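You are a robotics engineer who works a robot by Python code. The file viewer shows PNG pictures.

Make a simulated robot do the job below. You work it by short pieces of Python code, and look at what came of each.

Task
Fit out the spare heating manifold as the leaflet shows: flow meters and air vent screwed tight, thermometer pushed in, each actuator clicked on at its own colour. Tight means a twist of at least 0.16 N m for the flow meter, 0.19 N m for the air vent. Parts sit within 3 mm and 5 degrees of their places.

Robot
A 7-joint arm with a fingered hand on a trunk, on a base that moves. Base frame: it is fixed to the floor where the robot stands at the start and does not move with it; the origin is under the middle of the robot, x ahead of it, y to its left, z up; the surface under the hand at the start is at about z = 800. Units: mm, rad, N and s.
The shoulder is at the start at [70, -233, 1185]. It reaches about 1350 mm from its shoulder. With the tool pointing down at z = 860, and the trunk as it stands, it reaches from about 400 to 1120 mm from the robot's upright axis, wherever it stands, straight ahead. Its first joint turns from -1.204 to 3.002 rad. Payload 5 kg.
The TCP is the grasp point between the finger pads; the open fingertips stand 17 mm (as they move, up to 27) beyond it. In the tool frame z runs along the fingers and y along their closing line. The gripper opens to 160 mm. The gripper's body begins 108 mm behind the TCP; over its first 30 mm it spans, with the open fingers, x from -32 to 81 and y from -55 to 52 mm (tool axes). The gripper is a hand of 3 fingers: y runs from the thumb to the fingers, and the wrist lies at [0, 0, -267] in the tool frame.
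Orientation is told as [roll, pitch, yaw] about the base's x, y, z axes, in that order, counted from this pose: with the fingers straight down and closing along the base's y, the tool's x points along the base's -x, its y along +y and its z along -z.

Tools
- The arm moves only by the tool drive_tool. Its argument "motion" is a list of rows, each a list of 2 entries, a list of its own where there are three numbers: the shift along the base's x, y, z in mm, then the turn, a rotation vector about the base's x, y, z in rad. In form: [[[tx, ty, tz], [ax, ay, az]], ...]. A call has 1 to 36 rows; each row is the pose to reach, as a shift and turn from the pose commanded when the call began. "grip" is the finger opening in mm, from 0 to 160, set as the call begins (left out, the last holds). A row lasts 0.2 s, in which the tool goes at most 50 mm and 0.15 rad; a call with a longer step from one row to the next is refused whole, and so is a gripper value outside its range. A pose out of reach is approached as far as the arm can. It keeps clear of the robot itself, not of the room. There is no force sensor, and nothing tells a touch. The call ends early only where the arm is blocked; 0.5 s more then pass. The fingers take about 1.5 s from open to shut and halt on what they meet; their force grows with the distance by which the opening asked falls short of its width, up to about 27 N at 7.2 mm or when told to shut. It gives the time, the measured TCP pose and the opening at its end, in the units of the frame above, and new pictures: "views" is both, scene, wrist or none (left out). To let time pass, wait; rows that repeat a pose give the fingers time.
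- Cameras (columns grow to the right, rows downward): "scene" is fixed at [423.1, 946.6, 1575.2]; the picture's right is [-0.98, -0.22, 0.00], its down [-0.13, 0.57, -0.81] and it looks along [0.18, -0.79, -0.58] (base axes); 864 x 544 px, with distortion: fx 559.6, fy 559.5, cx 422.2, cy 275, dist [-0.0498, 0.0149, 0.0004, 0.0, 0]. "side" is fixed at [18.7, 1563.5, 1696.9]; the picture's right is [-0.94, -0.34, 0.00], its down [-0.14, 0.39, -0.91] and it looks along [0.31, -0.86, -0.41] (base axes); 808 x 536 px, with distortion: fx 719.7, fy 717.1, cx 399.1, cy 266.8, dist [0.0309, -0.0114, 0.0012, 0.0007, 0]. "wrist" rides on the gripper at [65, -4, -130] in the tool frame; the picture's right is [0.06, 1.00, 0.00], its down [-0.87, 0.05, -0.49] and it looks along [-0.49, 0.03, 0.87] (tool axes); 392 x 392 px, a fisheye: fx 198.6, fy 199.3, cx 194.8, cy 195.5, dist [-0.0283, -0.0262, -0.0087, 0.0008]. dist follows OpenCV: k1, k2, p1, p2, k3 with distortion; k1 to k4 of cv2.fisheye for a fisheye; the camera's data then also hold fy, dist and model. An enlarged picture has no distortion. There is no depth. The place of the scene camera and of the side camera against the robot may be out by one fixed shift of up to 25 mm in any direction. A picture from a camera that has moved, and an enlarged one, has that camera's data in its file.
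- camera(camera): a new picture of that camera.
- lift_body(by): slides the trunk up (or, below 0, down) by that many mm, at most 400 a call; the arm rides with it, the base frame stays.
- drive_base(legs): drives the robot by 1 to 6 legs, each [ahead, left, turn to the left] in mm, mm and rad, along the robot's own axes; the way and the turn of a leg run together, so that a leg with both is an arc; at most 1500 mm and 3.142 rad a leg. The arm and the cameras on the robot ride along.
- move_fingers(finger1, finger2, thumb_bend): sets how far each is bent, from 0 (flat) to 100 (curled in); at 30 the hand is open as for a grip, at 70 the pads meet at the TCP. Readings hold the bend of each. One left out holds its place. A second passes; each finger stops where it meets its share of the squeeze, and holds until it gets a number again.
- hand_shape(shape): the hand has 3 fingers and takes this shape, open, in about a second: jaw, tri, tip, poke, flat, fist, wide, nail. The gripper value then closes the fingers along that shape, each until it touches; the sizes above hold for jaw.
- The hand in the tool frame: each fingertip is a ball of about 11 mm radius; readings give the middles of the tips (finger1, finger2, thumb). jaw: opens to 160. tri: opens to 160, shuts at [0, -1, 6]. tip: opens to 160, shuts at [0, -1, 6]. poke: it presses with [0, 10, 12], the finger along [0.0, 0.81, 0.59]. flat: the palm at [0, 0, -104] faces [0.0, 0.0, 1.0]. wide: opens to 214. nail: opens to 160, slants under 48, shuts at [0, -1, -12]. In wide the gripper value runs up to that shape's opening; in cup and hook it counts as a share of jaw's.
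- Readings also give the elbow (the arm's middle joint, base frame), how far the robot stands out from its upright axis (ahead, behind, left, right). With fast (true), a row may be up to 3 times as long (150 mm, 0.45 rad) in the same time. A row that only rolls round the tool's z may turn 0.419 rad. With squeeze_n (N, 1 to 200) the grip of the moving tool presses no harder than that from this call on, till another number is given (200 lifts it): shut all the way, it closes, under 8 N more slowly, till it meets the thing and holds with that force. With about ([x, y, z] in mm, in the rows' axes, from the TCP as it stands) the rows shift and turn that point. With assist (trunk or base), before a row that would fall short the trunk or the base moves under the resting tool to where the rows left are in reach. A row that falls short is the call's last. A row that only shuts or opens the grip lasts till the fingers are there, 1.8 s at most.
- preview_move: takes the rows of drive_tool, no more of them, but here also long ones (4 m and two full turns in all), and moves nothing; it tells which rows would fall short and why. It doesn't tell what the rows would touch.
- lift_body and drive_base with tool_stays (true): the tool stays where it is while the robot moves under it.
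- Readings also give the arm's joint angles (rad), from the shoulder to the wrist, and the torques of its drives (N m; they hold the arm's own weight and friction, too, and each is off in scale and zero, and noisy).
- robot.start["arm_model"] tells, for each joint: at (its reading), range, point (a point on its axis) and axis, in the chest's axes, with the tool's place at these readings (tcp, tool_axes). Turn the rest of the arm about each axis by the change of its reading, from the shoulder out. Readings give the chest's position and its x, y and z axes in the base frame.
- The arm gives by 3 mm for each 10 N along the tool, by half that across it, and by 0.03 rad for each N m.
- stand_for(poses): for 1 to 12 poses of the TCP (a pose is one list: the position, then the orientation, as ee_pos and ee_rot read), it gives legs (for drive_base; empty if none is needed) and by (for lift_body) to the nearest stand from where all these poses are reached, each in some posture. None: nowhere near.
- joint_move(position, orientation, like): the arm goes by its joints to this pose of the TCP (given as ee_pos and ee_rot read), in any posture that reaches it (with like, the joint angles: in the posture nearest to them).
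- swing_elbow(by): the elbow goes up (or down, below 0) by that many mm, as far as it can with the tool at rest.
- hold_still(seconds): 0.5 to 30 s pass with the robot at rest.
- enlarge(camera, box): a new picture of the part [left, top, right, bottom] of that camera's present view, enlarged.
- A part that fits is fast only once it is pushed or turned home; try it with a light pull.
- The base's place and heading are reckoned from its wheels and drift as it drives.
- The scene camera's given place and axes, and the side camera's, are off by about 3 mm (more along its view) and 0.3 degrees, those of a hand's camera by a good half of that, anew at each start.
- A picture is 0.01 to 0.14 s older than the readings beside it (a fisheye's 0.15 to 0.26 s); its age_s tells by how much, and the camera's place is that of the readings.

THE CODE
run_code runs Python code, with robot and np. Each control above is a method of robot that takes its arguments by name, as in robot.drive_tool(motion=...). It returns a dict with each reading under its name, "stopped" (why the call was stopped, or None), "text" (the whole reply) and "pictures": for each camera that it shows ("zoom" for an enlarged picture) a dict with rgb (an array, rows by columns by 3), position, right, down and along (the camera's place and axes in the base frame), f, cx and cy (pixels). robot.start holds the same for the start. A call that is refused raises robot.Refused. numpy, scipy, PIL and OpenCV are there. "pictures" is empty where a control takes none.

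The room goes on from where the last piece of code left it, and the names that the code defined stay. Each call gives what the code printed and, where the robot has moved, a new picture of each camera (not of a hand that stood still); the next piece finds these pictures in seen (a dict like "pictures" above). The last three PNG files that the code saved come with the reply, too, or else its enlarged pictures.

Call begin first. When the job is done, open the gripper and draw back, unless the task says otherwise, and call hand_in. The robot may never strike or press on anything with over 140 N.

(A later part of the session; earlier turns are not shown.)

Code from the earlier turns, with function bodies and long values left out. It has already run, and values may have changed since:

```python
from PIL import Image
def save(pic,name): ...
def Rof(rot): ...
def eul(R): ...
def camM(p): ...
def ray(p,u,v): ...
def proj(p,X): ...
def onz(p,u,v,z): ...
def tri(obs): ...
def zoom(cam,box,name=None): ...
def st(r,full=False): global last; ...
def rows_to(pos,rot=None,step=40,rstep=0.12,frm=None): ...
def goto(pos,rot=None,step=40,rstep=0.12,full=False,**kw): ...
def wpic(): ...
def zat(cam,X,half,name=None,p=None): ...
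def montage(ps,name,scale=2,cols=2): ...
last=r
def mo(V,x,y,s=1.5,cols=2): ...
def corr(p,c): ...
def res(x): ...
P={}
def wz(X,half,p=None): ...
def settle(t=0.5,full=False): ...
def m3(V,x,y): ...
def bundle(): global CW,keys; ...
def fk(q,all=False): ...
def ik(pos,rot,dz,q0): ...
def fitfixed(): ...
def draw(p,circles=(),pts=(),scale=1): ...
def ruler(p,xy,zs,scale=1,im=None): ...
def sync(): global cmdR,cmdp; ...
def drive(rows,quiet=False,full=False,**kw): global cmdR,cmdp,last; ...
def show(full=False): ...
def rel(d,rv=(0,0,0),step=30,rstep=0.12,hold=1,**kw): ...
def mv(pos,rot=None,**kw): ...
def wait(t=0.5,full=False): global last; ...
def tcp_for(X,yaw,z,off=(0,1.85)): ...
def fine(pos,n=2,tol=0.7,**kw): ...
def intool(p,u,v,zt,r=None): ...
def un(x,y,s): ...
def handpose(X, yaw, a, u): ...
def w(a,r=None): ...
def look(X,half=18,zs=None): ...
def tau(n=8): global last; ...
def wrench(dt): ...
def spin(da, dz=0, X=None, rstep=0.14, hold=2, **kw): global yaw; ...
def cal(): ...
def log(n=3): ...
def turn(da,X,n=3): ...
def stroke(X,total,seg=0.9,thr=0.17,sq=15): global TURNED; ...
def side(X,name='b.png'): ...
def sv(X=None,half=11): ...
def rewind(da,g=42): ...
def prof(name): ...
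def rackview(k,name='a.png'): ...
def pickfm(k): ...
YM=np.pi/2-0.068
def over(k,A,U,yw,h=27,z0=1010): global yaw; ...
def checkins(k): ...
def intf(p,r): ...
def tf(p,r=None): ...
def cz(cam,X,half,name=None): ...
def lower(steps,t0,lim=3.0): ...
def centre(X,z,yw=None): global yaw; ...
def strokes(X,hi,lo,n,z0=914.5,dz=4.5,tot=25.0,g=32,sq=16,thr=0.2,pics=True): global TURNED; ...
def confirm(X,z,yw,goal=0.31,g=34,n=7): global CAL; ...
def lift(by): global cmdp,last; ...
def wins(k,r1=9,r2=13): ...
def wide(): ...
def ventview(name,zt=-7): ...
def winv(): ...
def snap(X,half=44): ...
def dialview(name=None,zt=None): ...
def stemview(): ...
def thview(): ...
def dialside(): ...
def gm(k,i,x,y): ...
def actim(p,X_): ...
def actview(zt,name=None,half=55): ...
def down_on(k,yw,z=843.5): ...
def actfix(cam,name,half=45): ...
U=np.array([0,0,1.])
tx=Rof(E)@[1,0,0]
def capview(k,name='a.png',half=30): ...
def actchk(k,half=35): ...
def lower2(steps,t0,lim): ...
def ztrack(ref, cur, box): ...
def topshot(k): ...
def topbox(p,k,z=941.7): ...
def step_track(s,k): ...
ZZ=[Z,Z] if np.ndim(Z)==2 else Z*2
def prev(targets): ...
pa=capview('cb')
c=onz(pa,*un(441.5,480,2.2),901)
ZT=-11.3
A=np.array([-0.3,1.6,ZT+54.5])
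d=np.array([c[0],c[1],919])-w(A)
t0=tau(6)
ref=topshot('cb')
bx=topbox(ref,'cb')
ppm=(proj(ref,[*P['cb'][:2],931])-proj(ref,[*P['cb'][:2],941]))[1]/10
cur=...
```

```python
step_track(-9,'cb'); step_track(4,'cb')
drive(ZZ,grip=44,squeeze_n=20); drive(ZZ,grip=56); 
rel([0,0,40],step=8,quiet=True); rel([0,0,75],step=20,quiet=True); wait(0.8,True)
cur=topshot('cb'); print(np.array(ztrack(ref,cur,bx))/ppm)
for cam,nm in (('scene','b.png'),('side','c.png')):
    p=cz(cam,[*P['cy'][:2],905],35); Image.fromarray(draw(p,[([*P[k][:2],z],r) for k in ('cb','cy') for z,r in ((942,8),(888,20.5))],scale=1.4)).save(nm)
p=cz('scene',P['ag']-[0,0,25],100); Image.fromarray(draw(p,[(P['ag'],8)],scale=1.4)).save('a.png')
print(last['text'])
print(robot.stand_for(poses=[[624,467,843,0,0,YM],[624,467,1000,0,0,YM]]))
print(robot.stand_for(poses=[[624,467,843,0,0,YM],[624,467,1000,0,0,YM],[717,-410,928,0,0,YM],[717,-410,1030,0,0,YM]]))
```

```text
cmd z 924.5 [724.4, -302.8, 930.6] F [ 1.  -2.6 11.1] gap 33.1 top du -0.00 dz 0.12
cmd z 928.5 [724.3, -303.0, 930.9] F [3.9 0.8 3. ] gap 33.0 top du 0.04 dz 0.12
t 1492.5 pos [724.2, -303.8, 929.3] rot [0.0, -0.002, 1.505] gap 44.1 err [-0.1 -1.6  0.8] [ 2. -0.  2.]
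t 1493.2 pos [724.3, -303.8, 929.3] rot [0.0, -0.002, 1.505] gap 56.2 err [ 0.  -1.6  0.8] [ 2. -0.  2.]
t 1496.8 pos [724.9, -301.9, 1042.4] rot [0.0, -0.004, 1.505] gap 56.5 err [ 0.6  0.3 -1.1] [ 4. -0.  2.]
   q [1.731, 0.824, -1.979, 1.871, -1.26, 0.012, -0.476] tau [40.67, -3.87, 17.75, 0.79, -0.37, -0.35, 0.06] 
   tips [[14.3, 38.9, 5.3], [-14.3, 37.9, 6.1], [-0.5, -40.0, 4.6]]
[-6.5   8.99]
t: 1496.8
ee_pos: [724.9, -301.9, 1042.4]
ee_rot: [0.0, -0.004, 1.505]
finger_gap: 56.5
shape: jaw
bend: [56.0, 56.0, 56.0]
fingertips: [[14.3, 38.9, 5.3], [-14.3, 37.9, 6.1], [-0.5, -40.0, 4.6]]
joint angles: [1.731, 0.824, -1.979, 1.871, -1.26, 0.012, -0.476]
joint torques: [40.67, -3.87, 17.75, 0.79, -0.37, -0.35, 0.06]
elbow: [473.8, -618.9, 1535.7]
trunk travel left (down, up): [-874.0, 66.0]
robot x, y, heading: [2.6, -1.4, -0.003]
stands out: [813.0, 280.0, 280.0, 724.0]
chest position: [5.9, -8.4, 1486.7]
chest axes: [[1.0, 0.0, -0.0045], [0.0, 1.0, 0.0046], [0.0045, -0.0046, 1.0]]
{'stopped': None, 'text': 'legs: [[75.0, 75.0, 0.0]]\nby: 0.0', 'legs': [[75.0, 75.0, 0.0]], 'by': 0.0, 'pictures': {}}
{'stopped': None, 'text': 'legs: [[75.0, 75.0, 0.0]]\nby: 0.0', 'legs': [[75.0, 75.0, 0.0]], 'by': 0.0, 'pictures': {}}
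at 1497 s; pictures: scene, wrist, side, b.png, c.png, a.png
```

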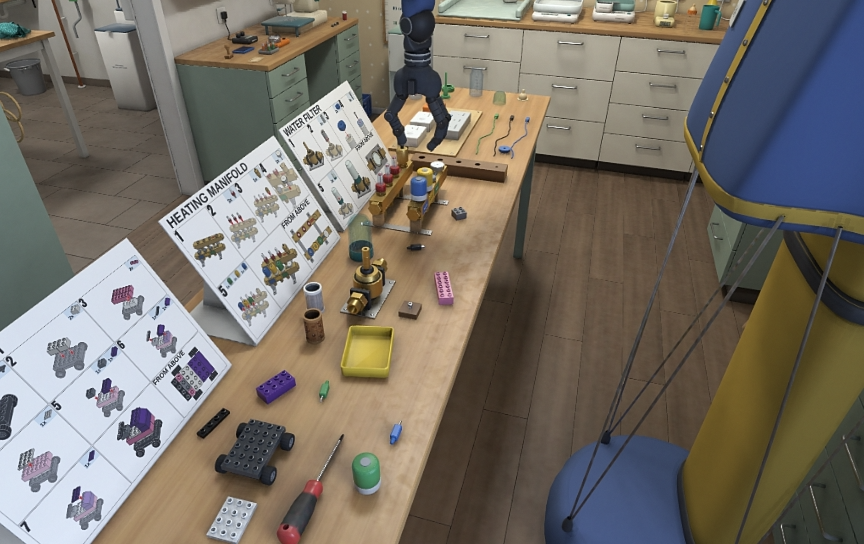

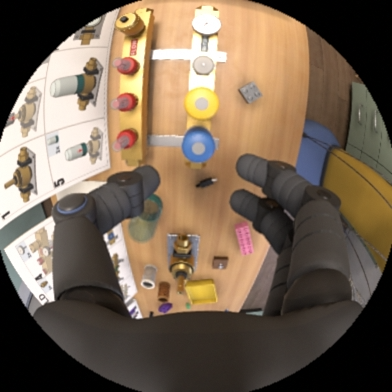

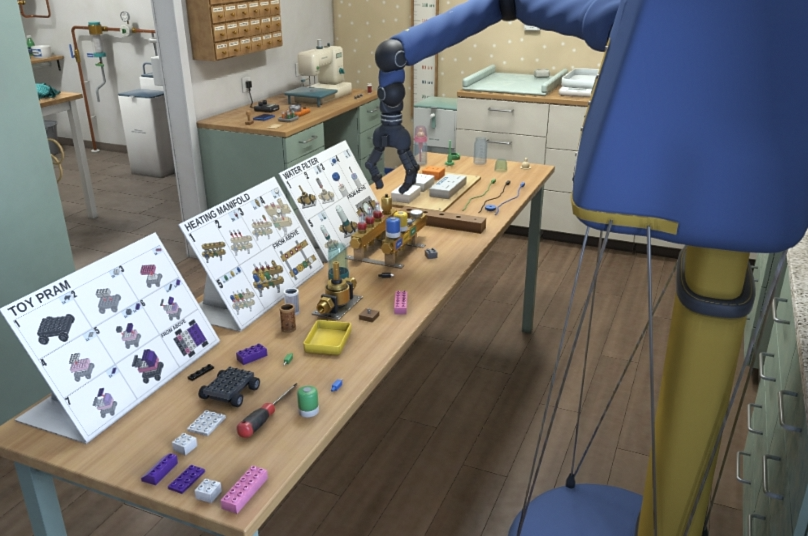

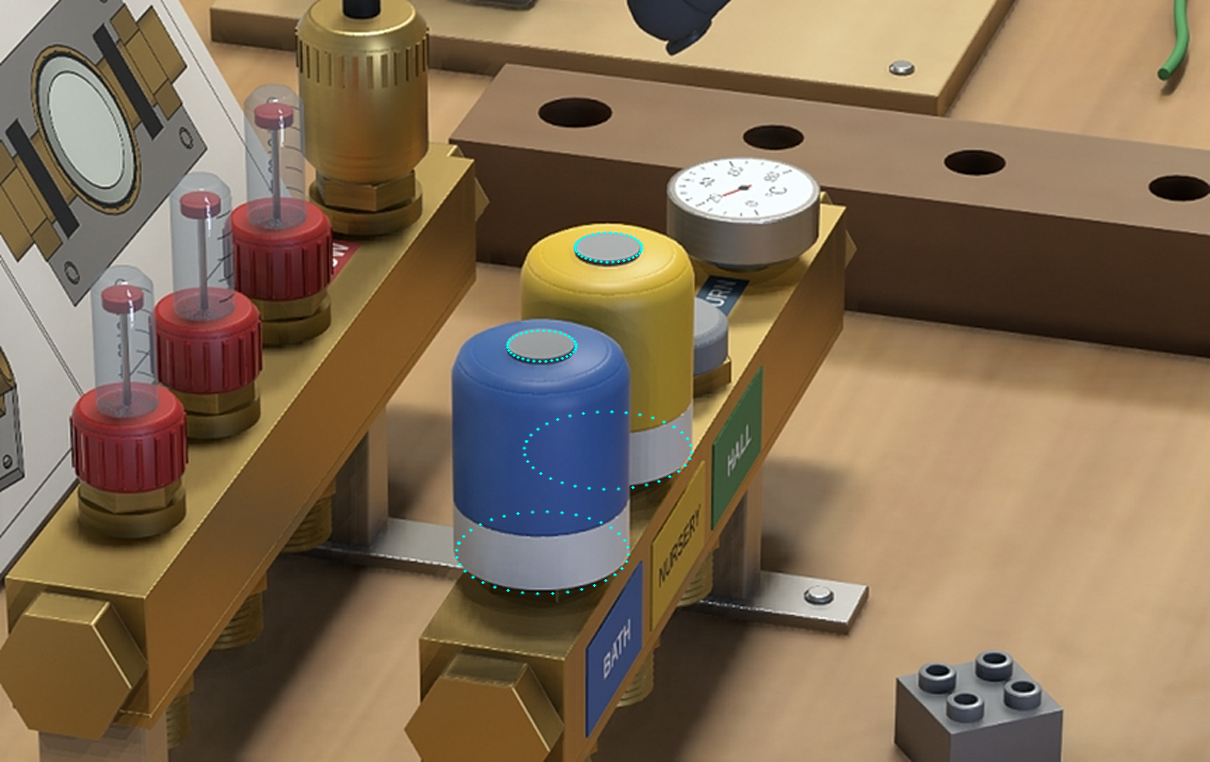

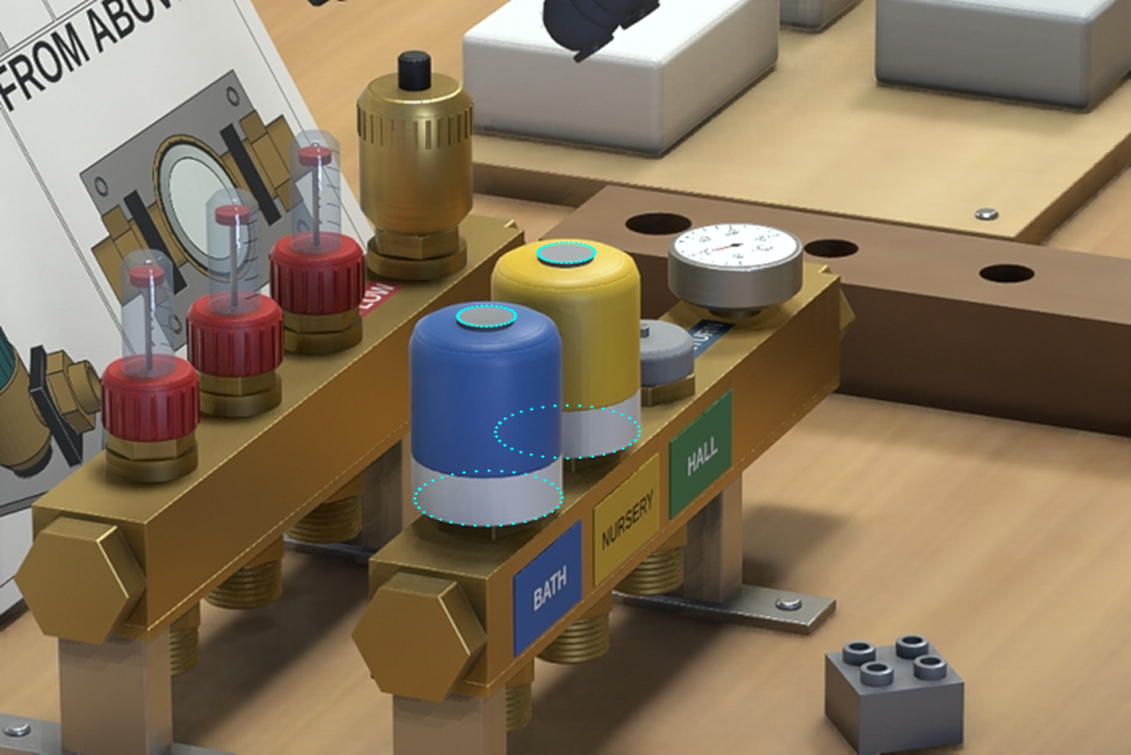

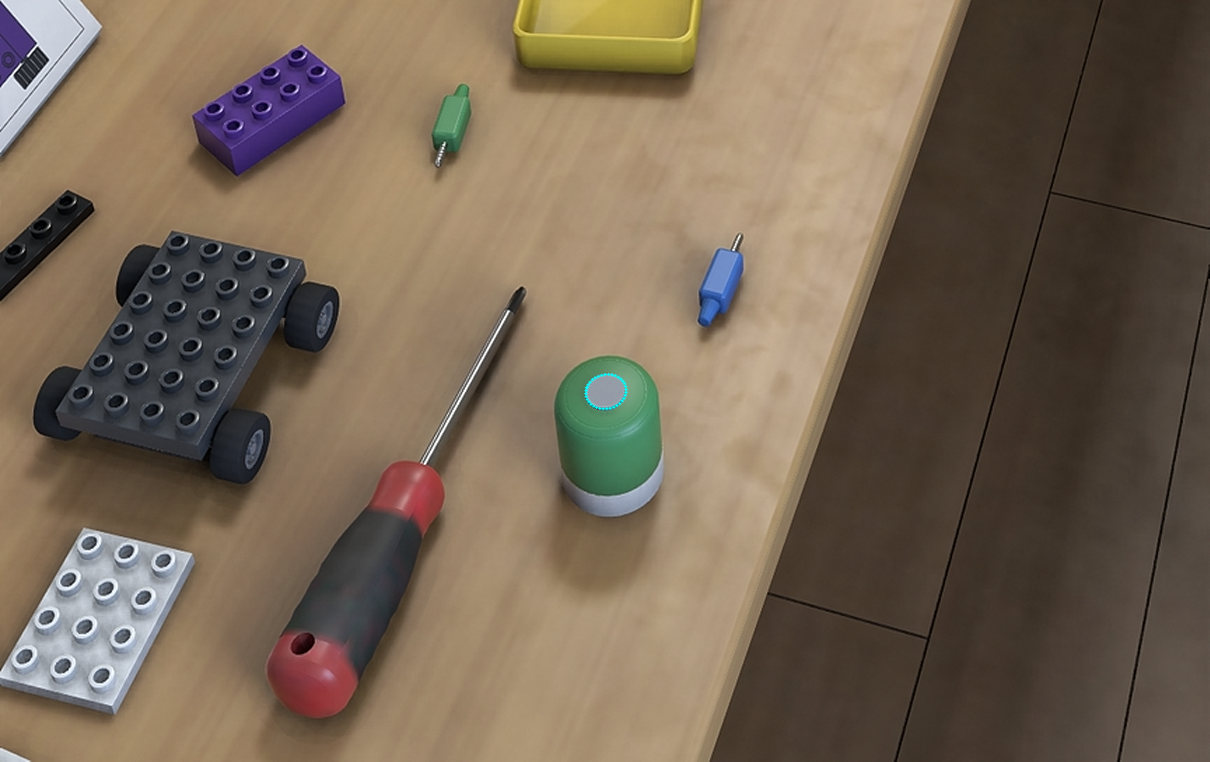

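```python
mv([650,-250,1060],step=25,quiet=True)
r=robot.drive_base(legs=[[0,300,0]]); last=r; print(r['stopped']); wait(1.0); sync(); print(last['text'])
prev([([625,300,1030],YM),([625,467,1000],YM),([625,467,900],YM),([625,467,843],YM)])
```

```text
None
t 1501.1 pos [652.3, 46.9, 1059.3] rot [-0.002, -0.001, 1.508] gap 56.5 err [  2.3 296.9  -0.7] [ 1. -2.  5.]
t: 1501.1
ee_pos: [652.3, 46.9, 1059.3]
ee_rot: [-0.002, -0.001, 1.508]
finger_gap: 56.5
shape: jaw
bend: [56.0, 56.0, 56.0]
fingertips: [[14.3, 38.9, 5.3], [-14.3, 37.9, 6.1], [-0.5, -40.0, 4.6]]
joint angles: [1.751, 0.817, -1.958, 2.073, -1.288, -0.021, -0.274]
joint torques: [38.5, -3.85, 14.99, 1.08, -0.14, -0.33, -0.03]
elbow: [480.3, -318.7, 1543.6]
trunk travel left (down, up): [-874.0, 66.0]
robot x, y, heading: [0.5, 296.5, -0.001]
stands out: [739.0, 280.0, 280.0, 717.0]
chest position: [7.6, 290.5, 1483.9]
chest axes: [[1.0, 0.003, -0.0043], [-0.003, 1.0, 0.0042], [0.0043, -0.0042, 1.0]]
every row is in reach
fingertips at the last pose, as now bent (base frame): [[585.0, 456.0, 836.0], [589.0, 486.0, 836.0], [665.0, 465.0, 837.0]]
at 1501 s; pictures: scene, wrist, side
```

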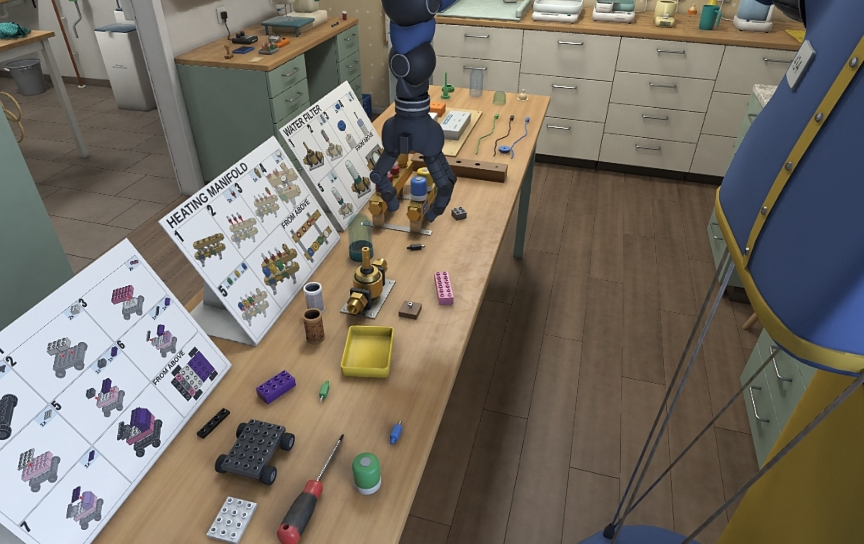

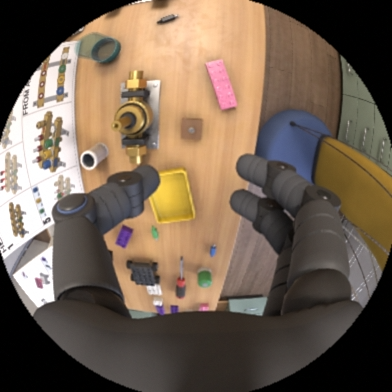

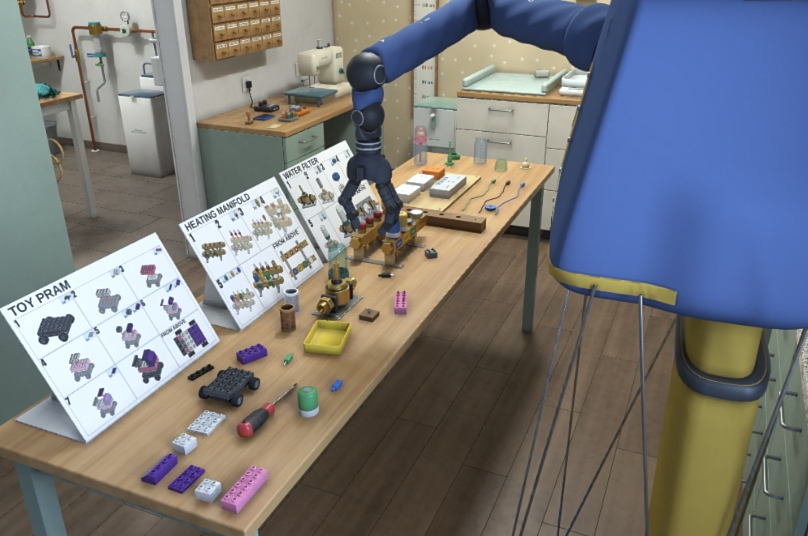

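```python
YG=YM-0.5; P['ag']=np.array([624.5,467,854.8])
mv([625,467,1010],[0,0,YG],step=30,grip=60,quiet=True); yaw=YG
mv([626,467,915],step=15,quiet=True); wait(1.2,True); print(last['chest position'])
pa=cz('wrist',P['ag']-[0,0,15],45); Image.fromarray(actim(pa,P['ag'])).save('a.png')
```

```text
t 1508.3 pos [627.3, 469.2, 916.7] rot [0.001, 0.0, 1.002] gap 59.7 err [1.3 2.2 1.7] [ 1.  1. -1.]
   q [1.538, 0.033, -1.991, 1.686, -1.155, -0.084, 0.646] tau [45.25, -1.06, 18.11, 2.73, -0.22, -0.4, -0.03] 
   tips [[14.5, 40.2, 6.2], [-15.1, 40.1, 6.1], [0.3, -40.2, 5.7]]
[8.6, 294.7, 1487.9]
at 1508 s; pictures: scene, wrist, side, a.png
```

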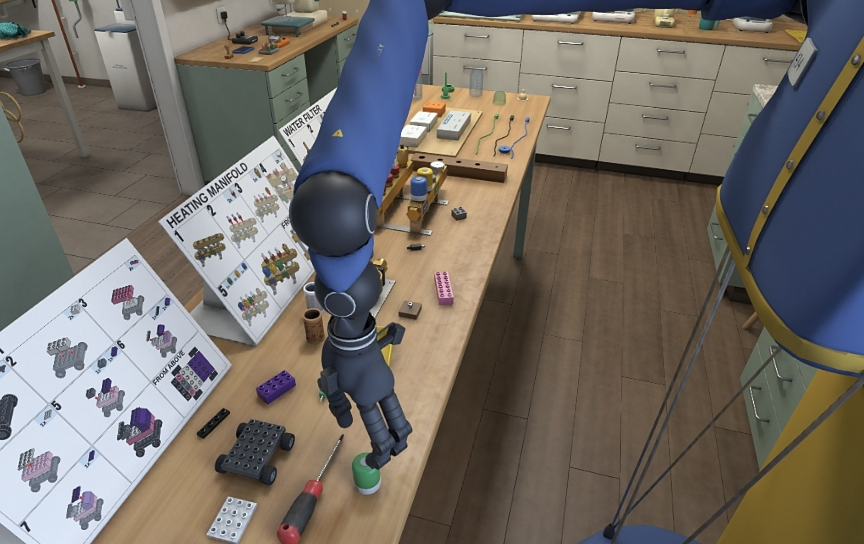

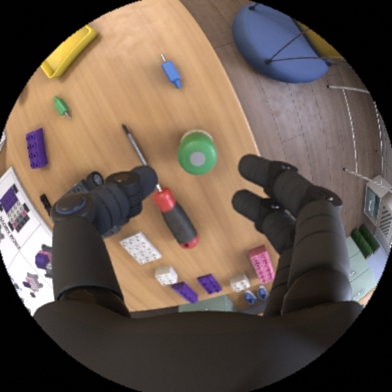

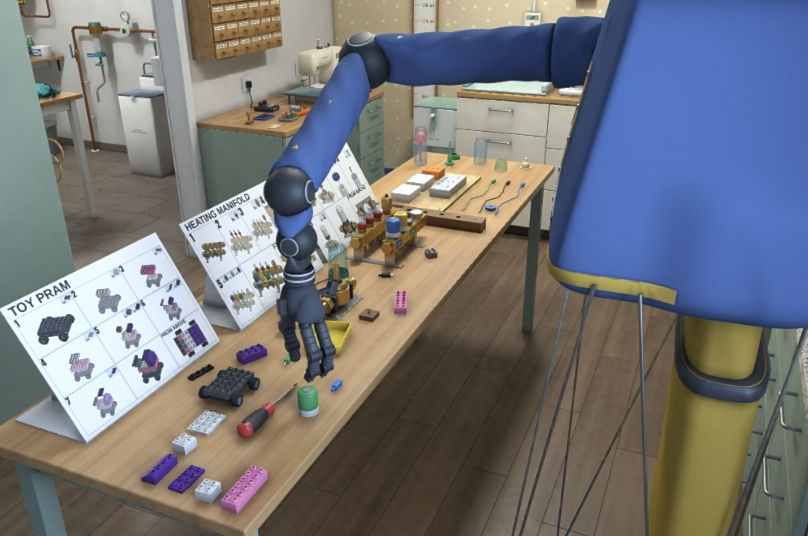

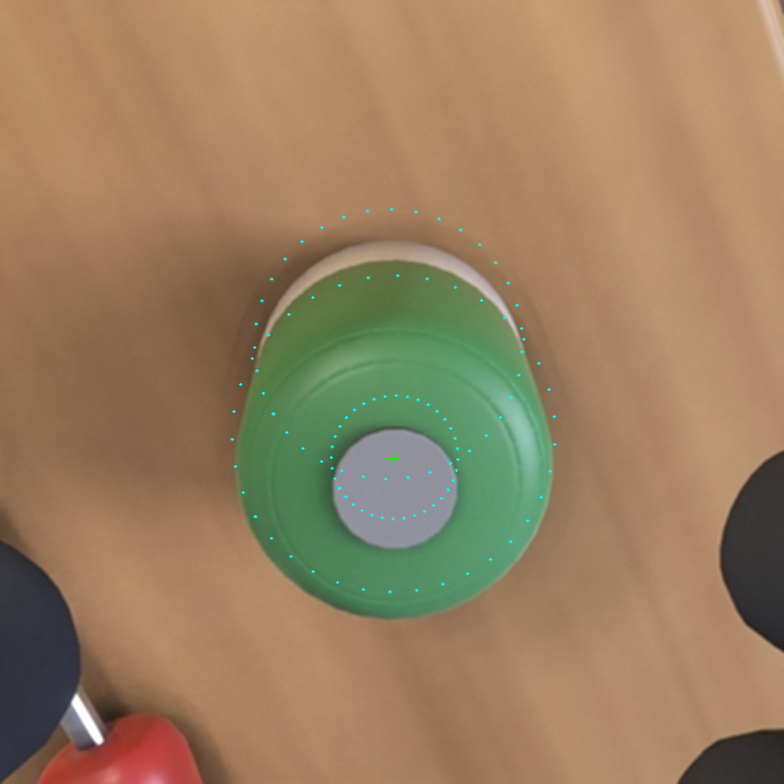

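```python
c=onz(pa,*un(395.5,489,2),854.8); print(c); P['ag']=np.array(c)
_=down_on('ag',YG)
ps=actfix('side','b.png')
```

```text
[626.3  470.65 854.8 ]
t 1510.0 pos [627.9, 473.3, 873.8] rot [0.001, 0.0, 1.002] gap 59.7 err [-0.2  3.2  0.3] [ 1.  1. -1.]
t 1512.8 pos [628.8, 468.5, 842.8] rot [0.001, 0.0, 1.002] gap 59.7 err [ 0.5  1.3 -0.4] [ 1.  1. -1.]
t 1514.8 pos [628.4, 470.6, 845.1] rot [0.001, 0.0, 1.002] gap 59.7 err [0.3 1.4 0.9] [ 1.  1. -1.]
   q [1.473, 0.007, -2.049, 1.607, -1.096, -0.12, 0.6] tau [45.47, -2.68, 15.82, 2.96, -0.35, -0.23, 0.0] 
   tips [[14.5, 40.2, 6.2], [-15.1, 40.1, 6.1], [0.3, -40.2, 5.7]]
at 1515 s; pictures: scene, wrist, side, a.png, b.png
```

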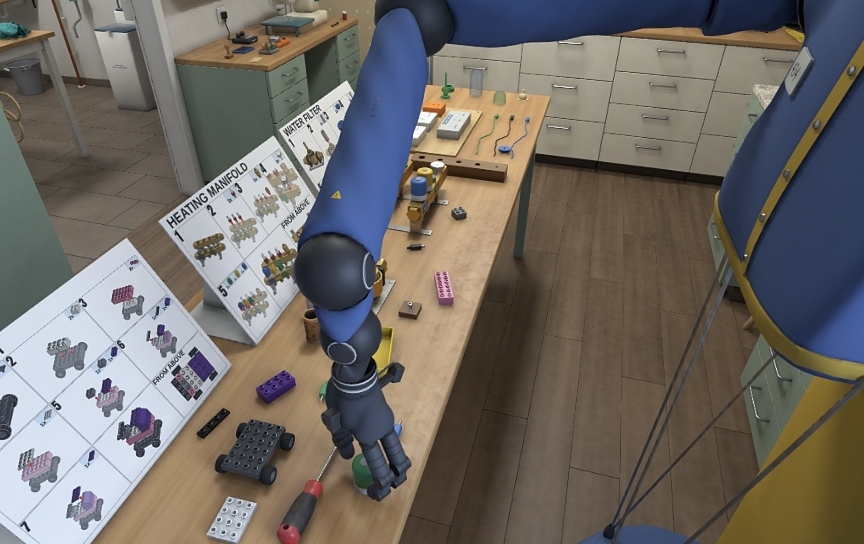

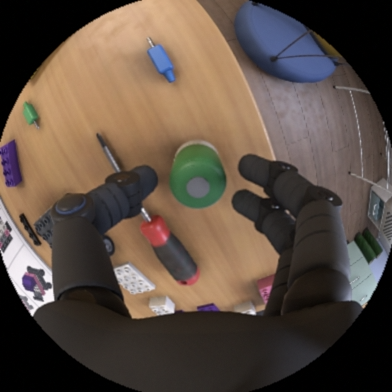

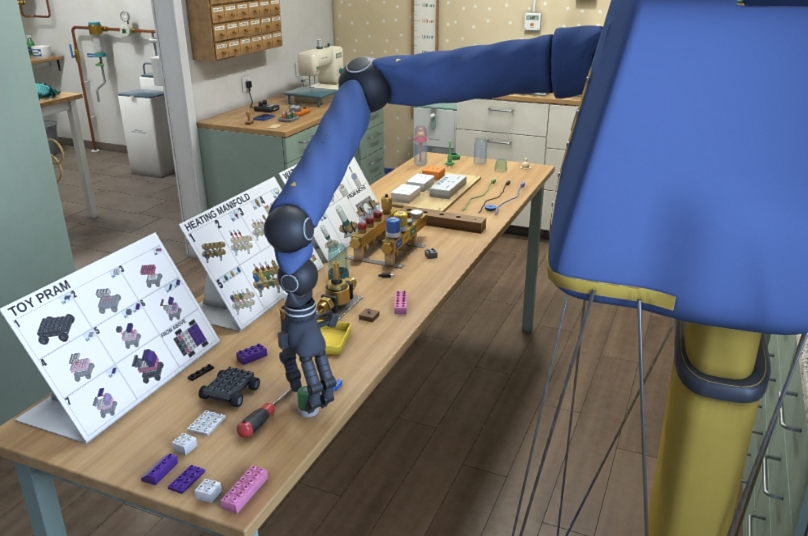

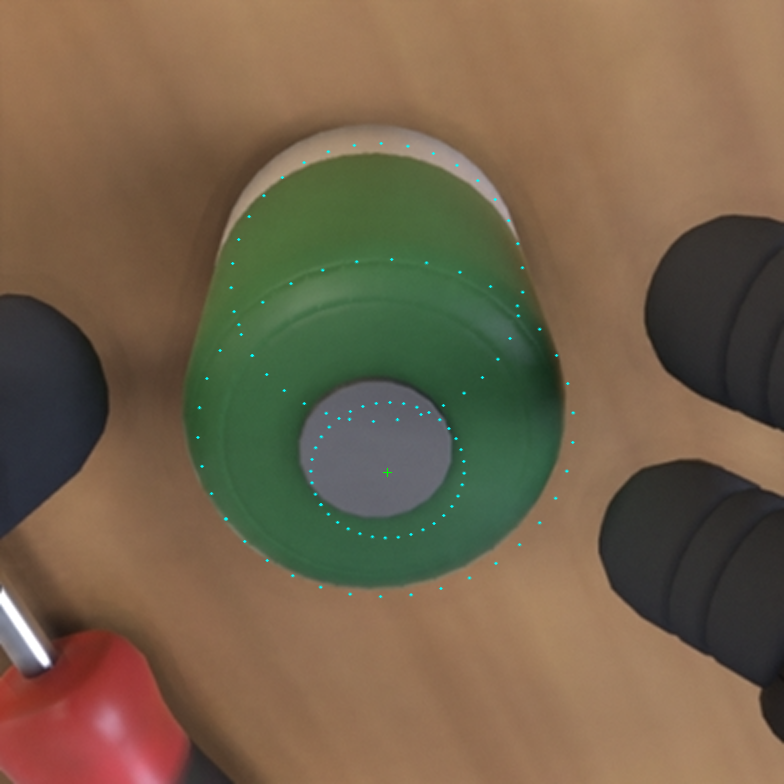

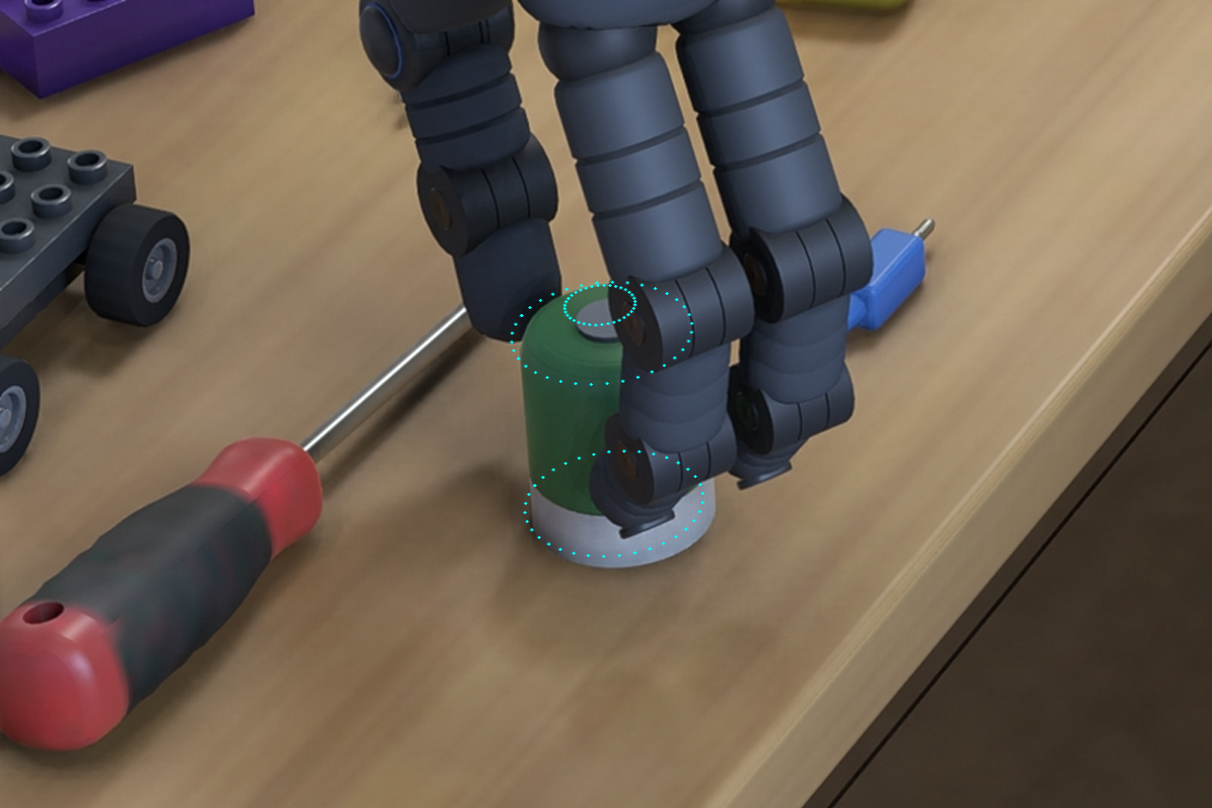

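```python
d=Rof(last['ee_rot'])@np.array([2.5,-1.1,1.3]); rel(d,hold=3,quiet=True); wait(0.8,True)
_=actview(-11.5,'a.png')
```

```text
t 1517.2 pos [627.2, 467.1, 842.8] rot [0.001, 0.0, 1.002] gap 59.7 err [-0.5  0.6 -0.1] [ 1.  1. -1.]
   q [1.471, 0.012, -2.051, 1.611, -1.094, -0.124, 0.599] tau [46.0, -2.67, 16.37, 3.46, -0.3, -0.43, 0.08] 
   tips [[14.5, 40.2, 6.2], [-15.1, 40.1, 6.1], [0.3, -40.2, 5.7]]
at 1517 s; pictures: scene, wrist, side, a.png
```

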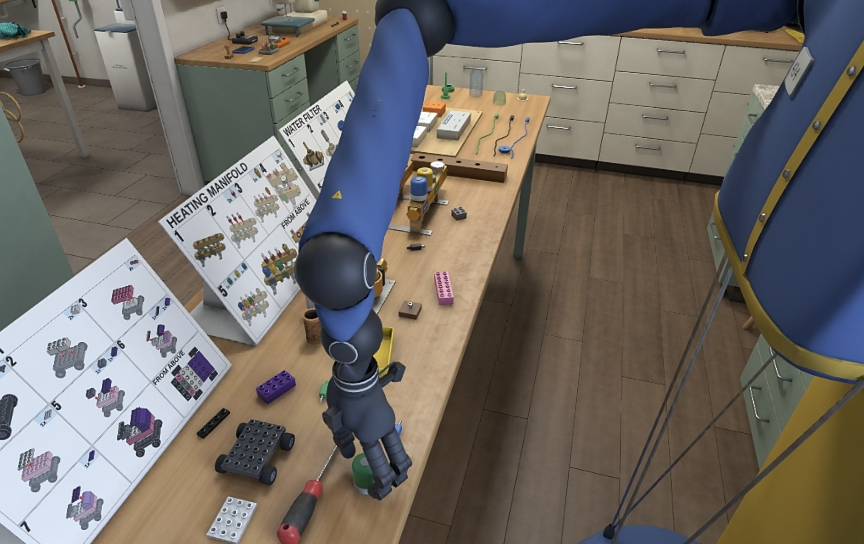

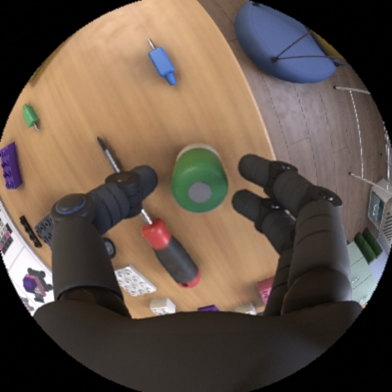

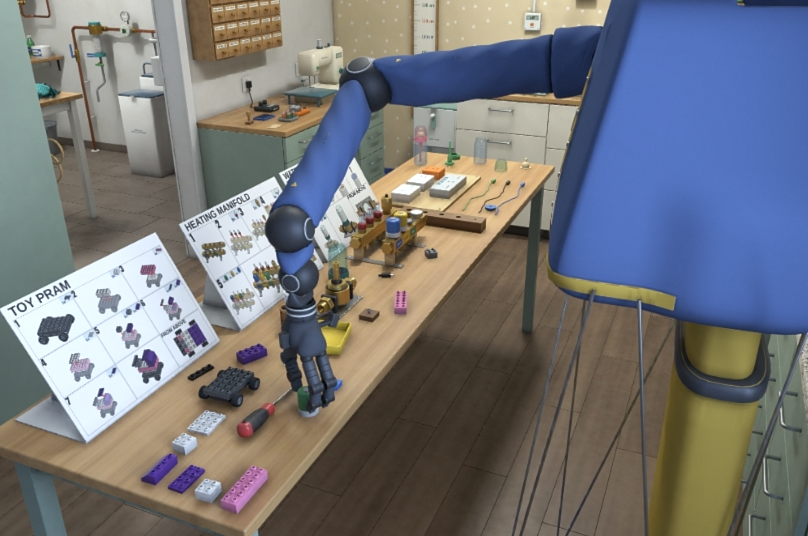

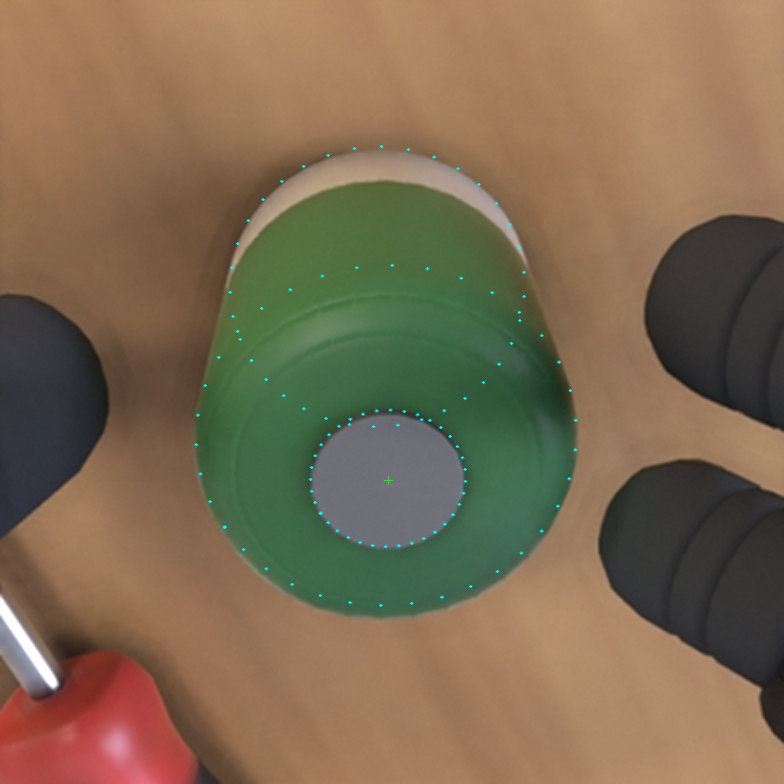

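```python
drive(ZZ,grip=44,squeeze_n=20); drive(ZZ,grip=0,squeeze_n=20); wait(1.0,True)
ZT=-11.8
rel([0,0,24],step=8,quiet=True); rel([0,0,180],step=20,quiet=True); wait(1.0,True)
_=actview(ZT,'a.png')
prev([([640,47,1050],YM)])
```

```text
t 1518.5 pos [627.2, 467.1, 842.8] rot [0.001, 0.0, 1.002] gap 42.8 err [-0.5  0.6 -0.1] [ 1.  1. -1.]
t 1519.7 pos [627.2, 467.0, 842.4] rot [0.001, 0.0, 1.002] gap 32.8 err [-0.5  0.5 -0.5] [ 1.  1. -1.]
t 1520.7 pos [627.2, 467.1, 842.5] rot [0.001, 0.0, 1.002] gap 32.9 err [-0.5  0.6 -0.4] [ 1.  1. -1.]
   q [1.471, 0.012, -2.051, 1.611, -1.094, -0.124, 0.599] tau [45.65, -2.49, 15.83, 3.72, -0.29, -0.21, 0.06] 
   tips [[14.9, 26.0, 5.5], [-15.3, 26.0, 6.2], [-0.1, -27.9, 3.6]]
t 1525.4 pos [631.7, 466.3, 1046.7] rot [0.001, 0.0, 1.002] gap 33.2 err [ 4.  -0.2 -0.2] [ 1.  1. -1.]
   q [1.752, 0.054, -1.932, 1.801, -1.192, 0.094, 0.735] tau [45.15, 1.14, 17.41, -2.94, -0.19, -0.33, 0.0] 
   tips [[14.9, 26.0, 5.5], [-15.3, 26.0, 6.2], [-0.1, -27.9, 3.6]]
every row is in reach
fingertips at the last pose, as now bent (base frame): [[614.0, 35.0, 1043.0], [616.0, 65.0, 1043.0], [668.0, 46.0, 1045.0]]
at 1525 s; pictures: scene, wrist, side, a.png
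```

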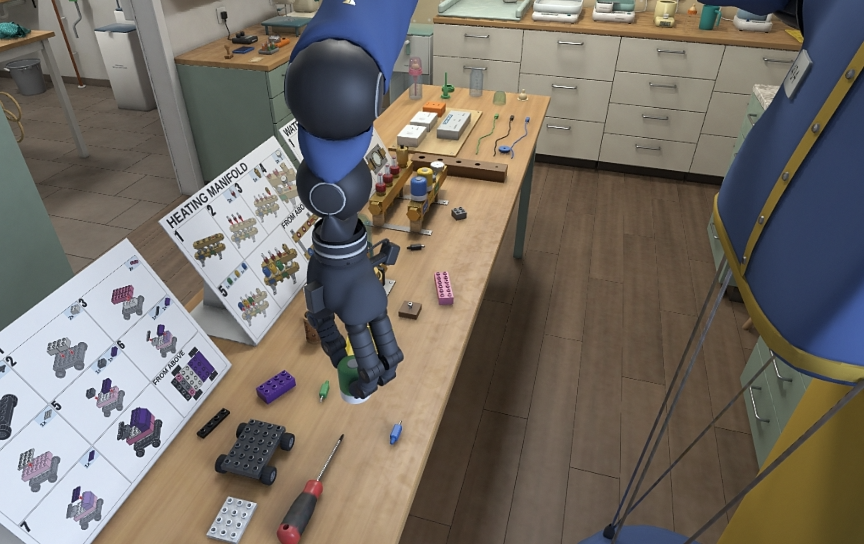

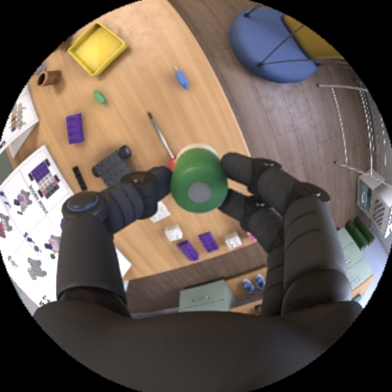

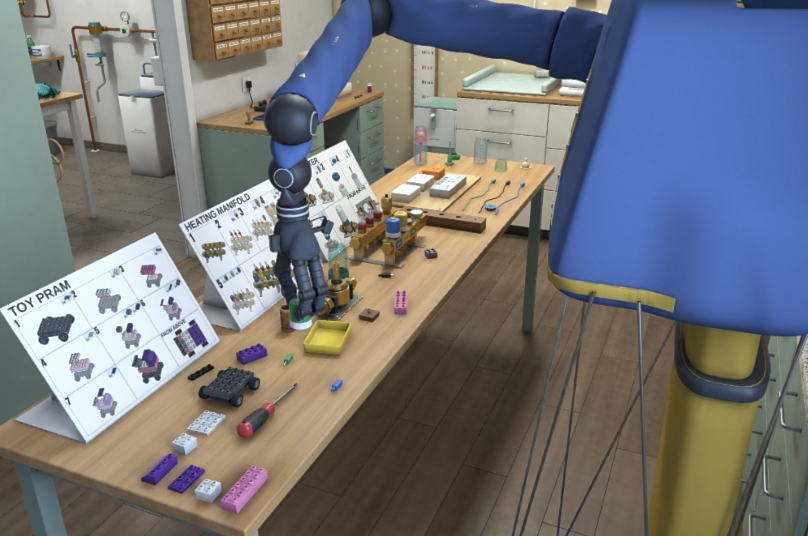

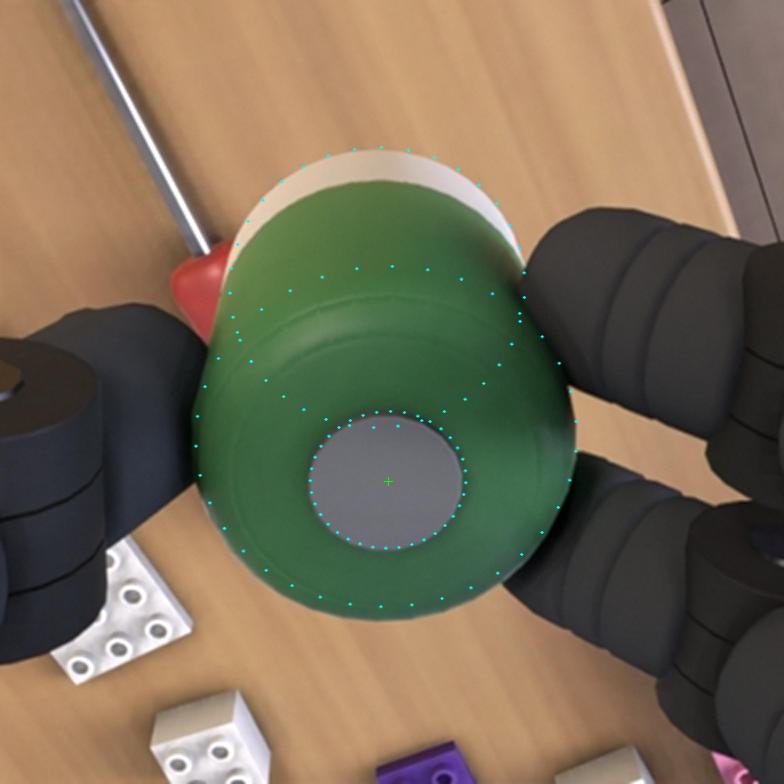

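```python
mv([640,47,1055],[0,0,YM],step=25,quiet=True); yaw=YM
r=robot.drive_base(legs=[[0,-298,0]]); last=r; print(r['stopped']); wait(1.0); sync(); print(last['robot x, y, heading'],last['chest position'])
A=np.array([0.2,1.5,ZT+54.5])
T,E=handpose(P['cg']+[0,0,25],YM,A,U); V=T-35*tx
mv([V[0],V[1],1050],E,step=20,quiet=True); mv([V[0],V[1],1008],step=10,quiet=True); wait(1.2,True); print(w(A))
pa=capview('cg')
```

```text
None
t 1534.0 pos [649.2, -231.7, 1056.1] rot [-0.002, 0.003, 1.523] gap 33.2 err [   9.2 -278.7    1.1] [-3. -2. 20.]
[4.4, 3.8, 0.021] [12.5, -1.2, 1479.2]
t 1539.3 pos [719.0, -376.4, 1006.3] rot [-0.002, 0.003, 1.506] gap 33.2 err [-1.3 -1.5 -1.7] [-3. -2.  3.]
   q [1.831, 0.923, -2.196, 1.874, -1.131, 0.019, -0.578] tau [38.09, -6.53, 16.31, -0.73, -0.22, -0.42, -0.03] 
   tips [[14.9, 26.0, 5.5], [-15.3, 26.0, 6.2], [-0.1, -27.9, 3.6]]
[ 717.57 -376.64  963.6 ]
at 1539 s; pictures: scene, wrist, side, a.png
```

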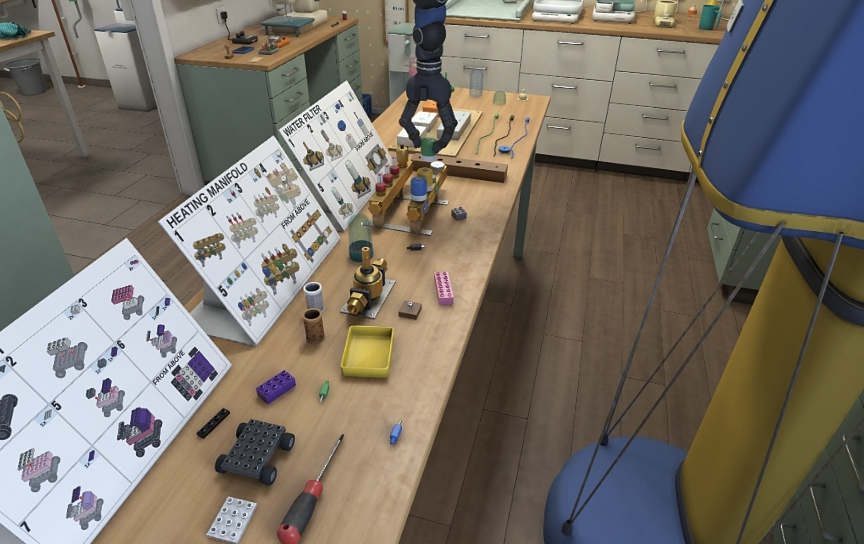

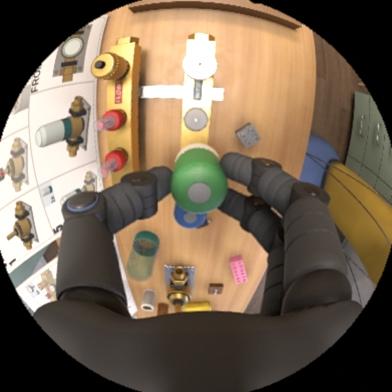

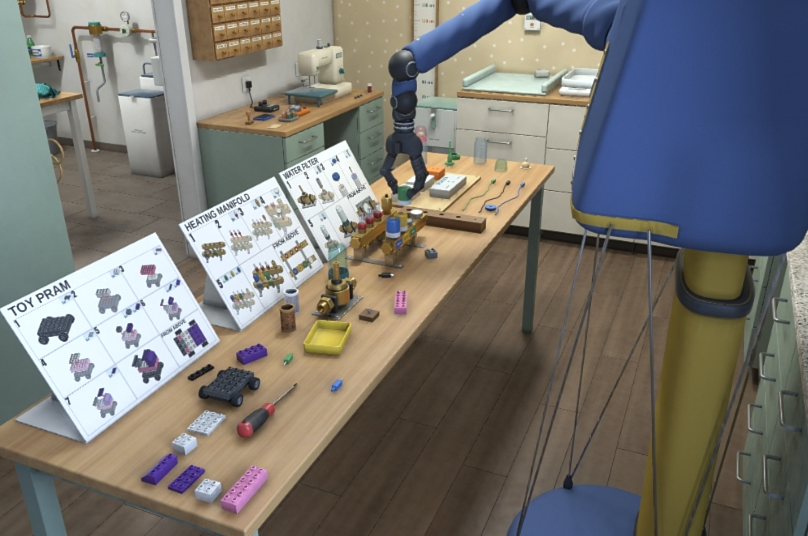

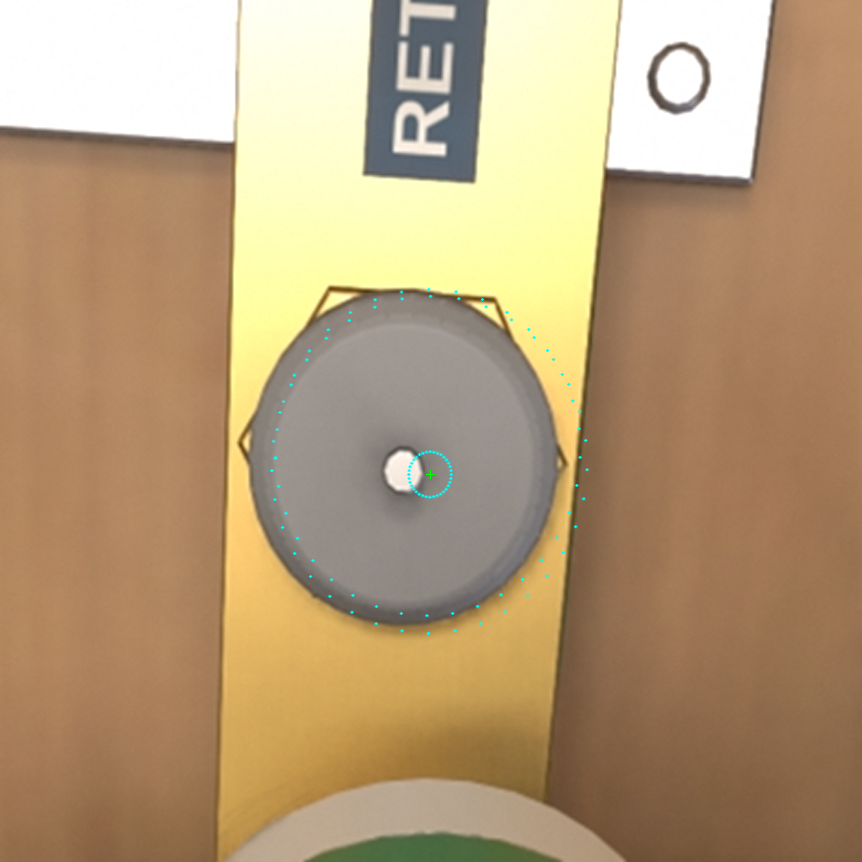

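```python
c=onz(pa,*un(403.5,470,2.2),901); print(c); CG=np.array(c)
d=np.array([c[0],c[1],950])-w(A); print(d)
rel([d[0],d[1],0],step=8,hold=2,quiet=True); rel([0,0,d[2]],step=5,hold=3,quiet=True); wait(1.0,True); print('bottom',w(A))
P['cg']=np.array([716.1,-410.8,901.])
def greenchk(zb):
    c=P['cg']
    for cam,nm in (('scene','b.png'),('side','c.png')):
        p=cz(cam,[c[0],c[1],925],35)
        Image.fromarray(draw(p,[([c[0],c[1],898],15),([c[0],c[1],zb+54.5],8),([c[0],c[1],zb],20.5)],[c],scale=1.4)).save(nm)
    pw=cz('wrist',w([0,2,8]),55)
    Image.fromarray(draw(pw,[(w([*A[:2],ZT]),8),(w(A),20.5),([CG[0],CG[1],898],15),([CG[0],CG[1],889],15)],scale=2)).save('a.png')
greenchk(w(A)[2])
```

```text
[ 718.89 -410.24  901.  ]
[  1.33 -33.6  -13.6 ]
t 1543.2 pos [722.0, -407.7, 993.5] rot [-0.001, 0.001, 1.506] gap 33.2 err [ 0.3  0.8 -0.9] [-1. -1.  3.]
   q [1.78, 0.976, -2.149, 1.836, -1.152, 0.003, -0.654] tau [36.79, -5.77, 16.72, 0.56, -0.2, -0.47, -0.11] 
   tips [[14.9, 26.0, 5.5], [-15.3, 26.0, 6.2], [-0.1, -27.9, 3.6]]
bottom [ 720.53 -407.85  950.8 ]
at 1543 s; pictures: scene, wrist, side, b.png, c.png, a.png
```

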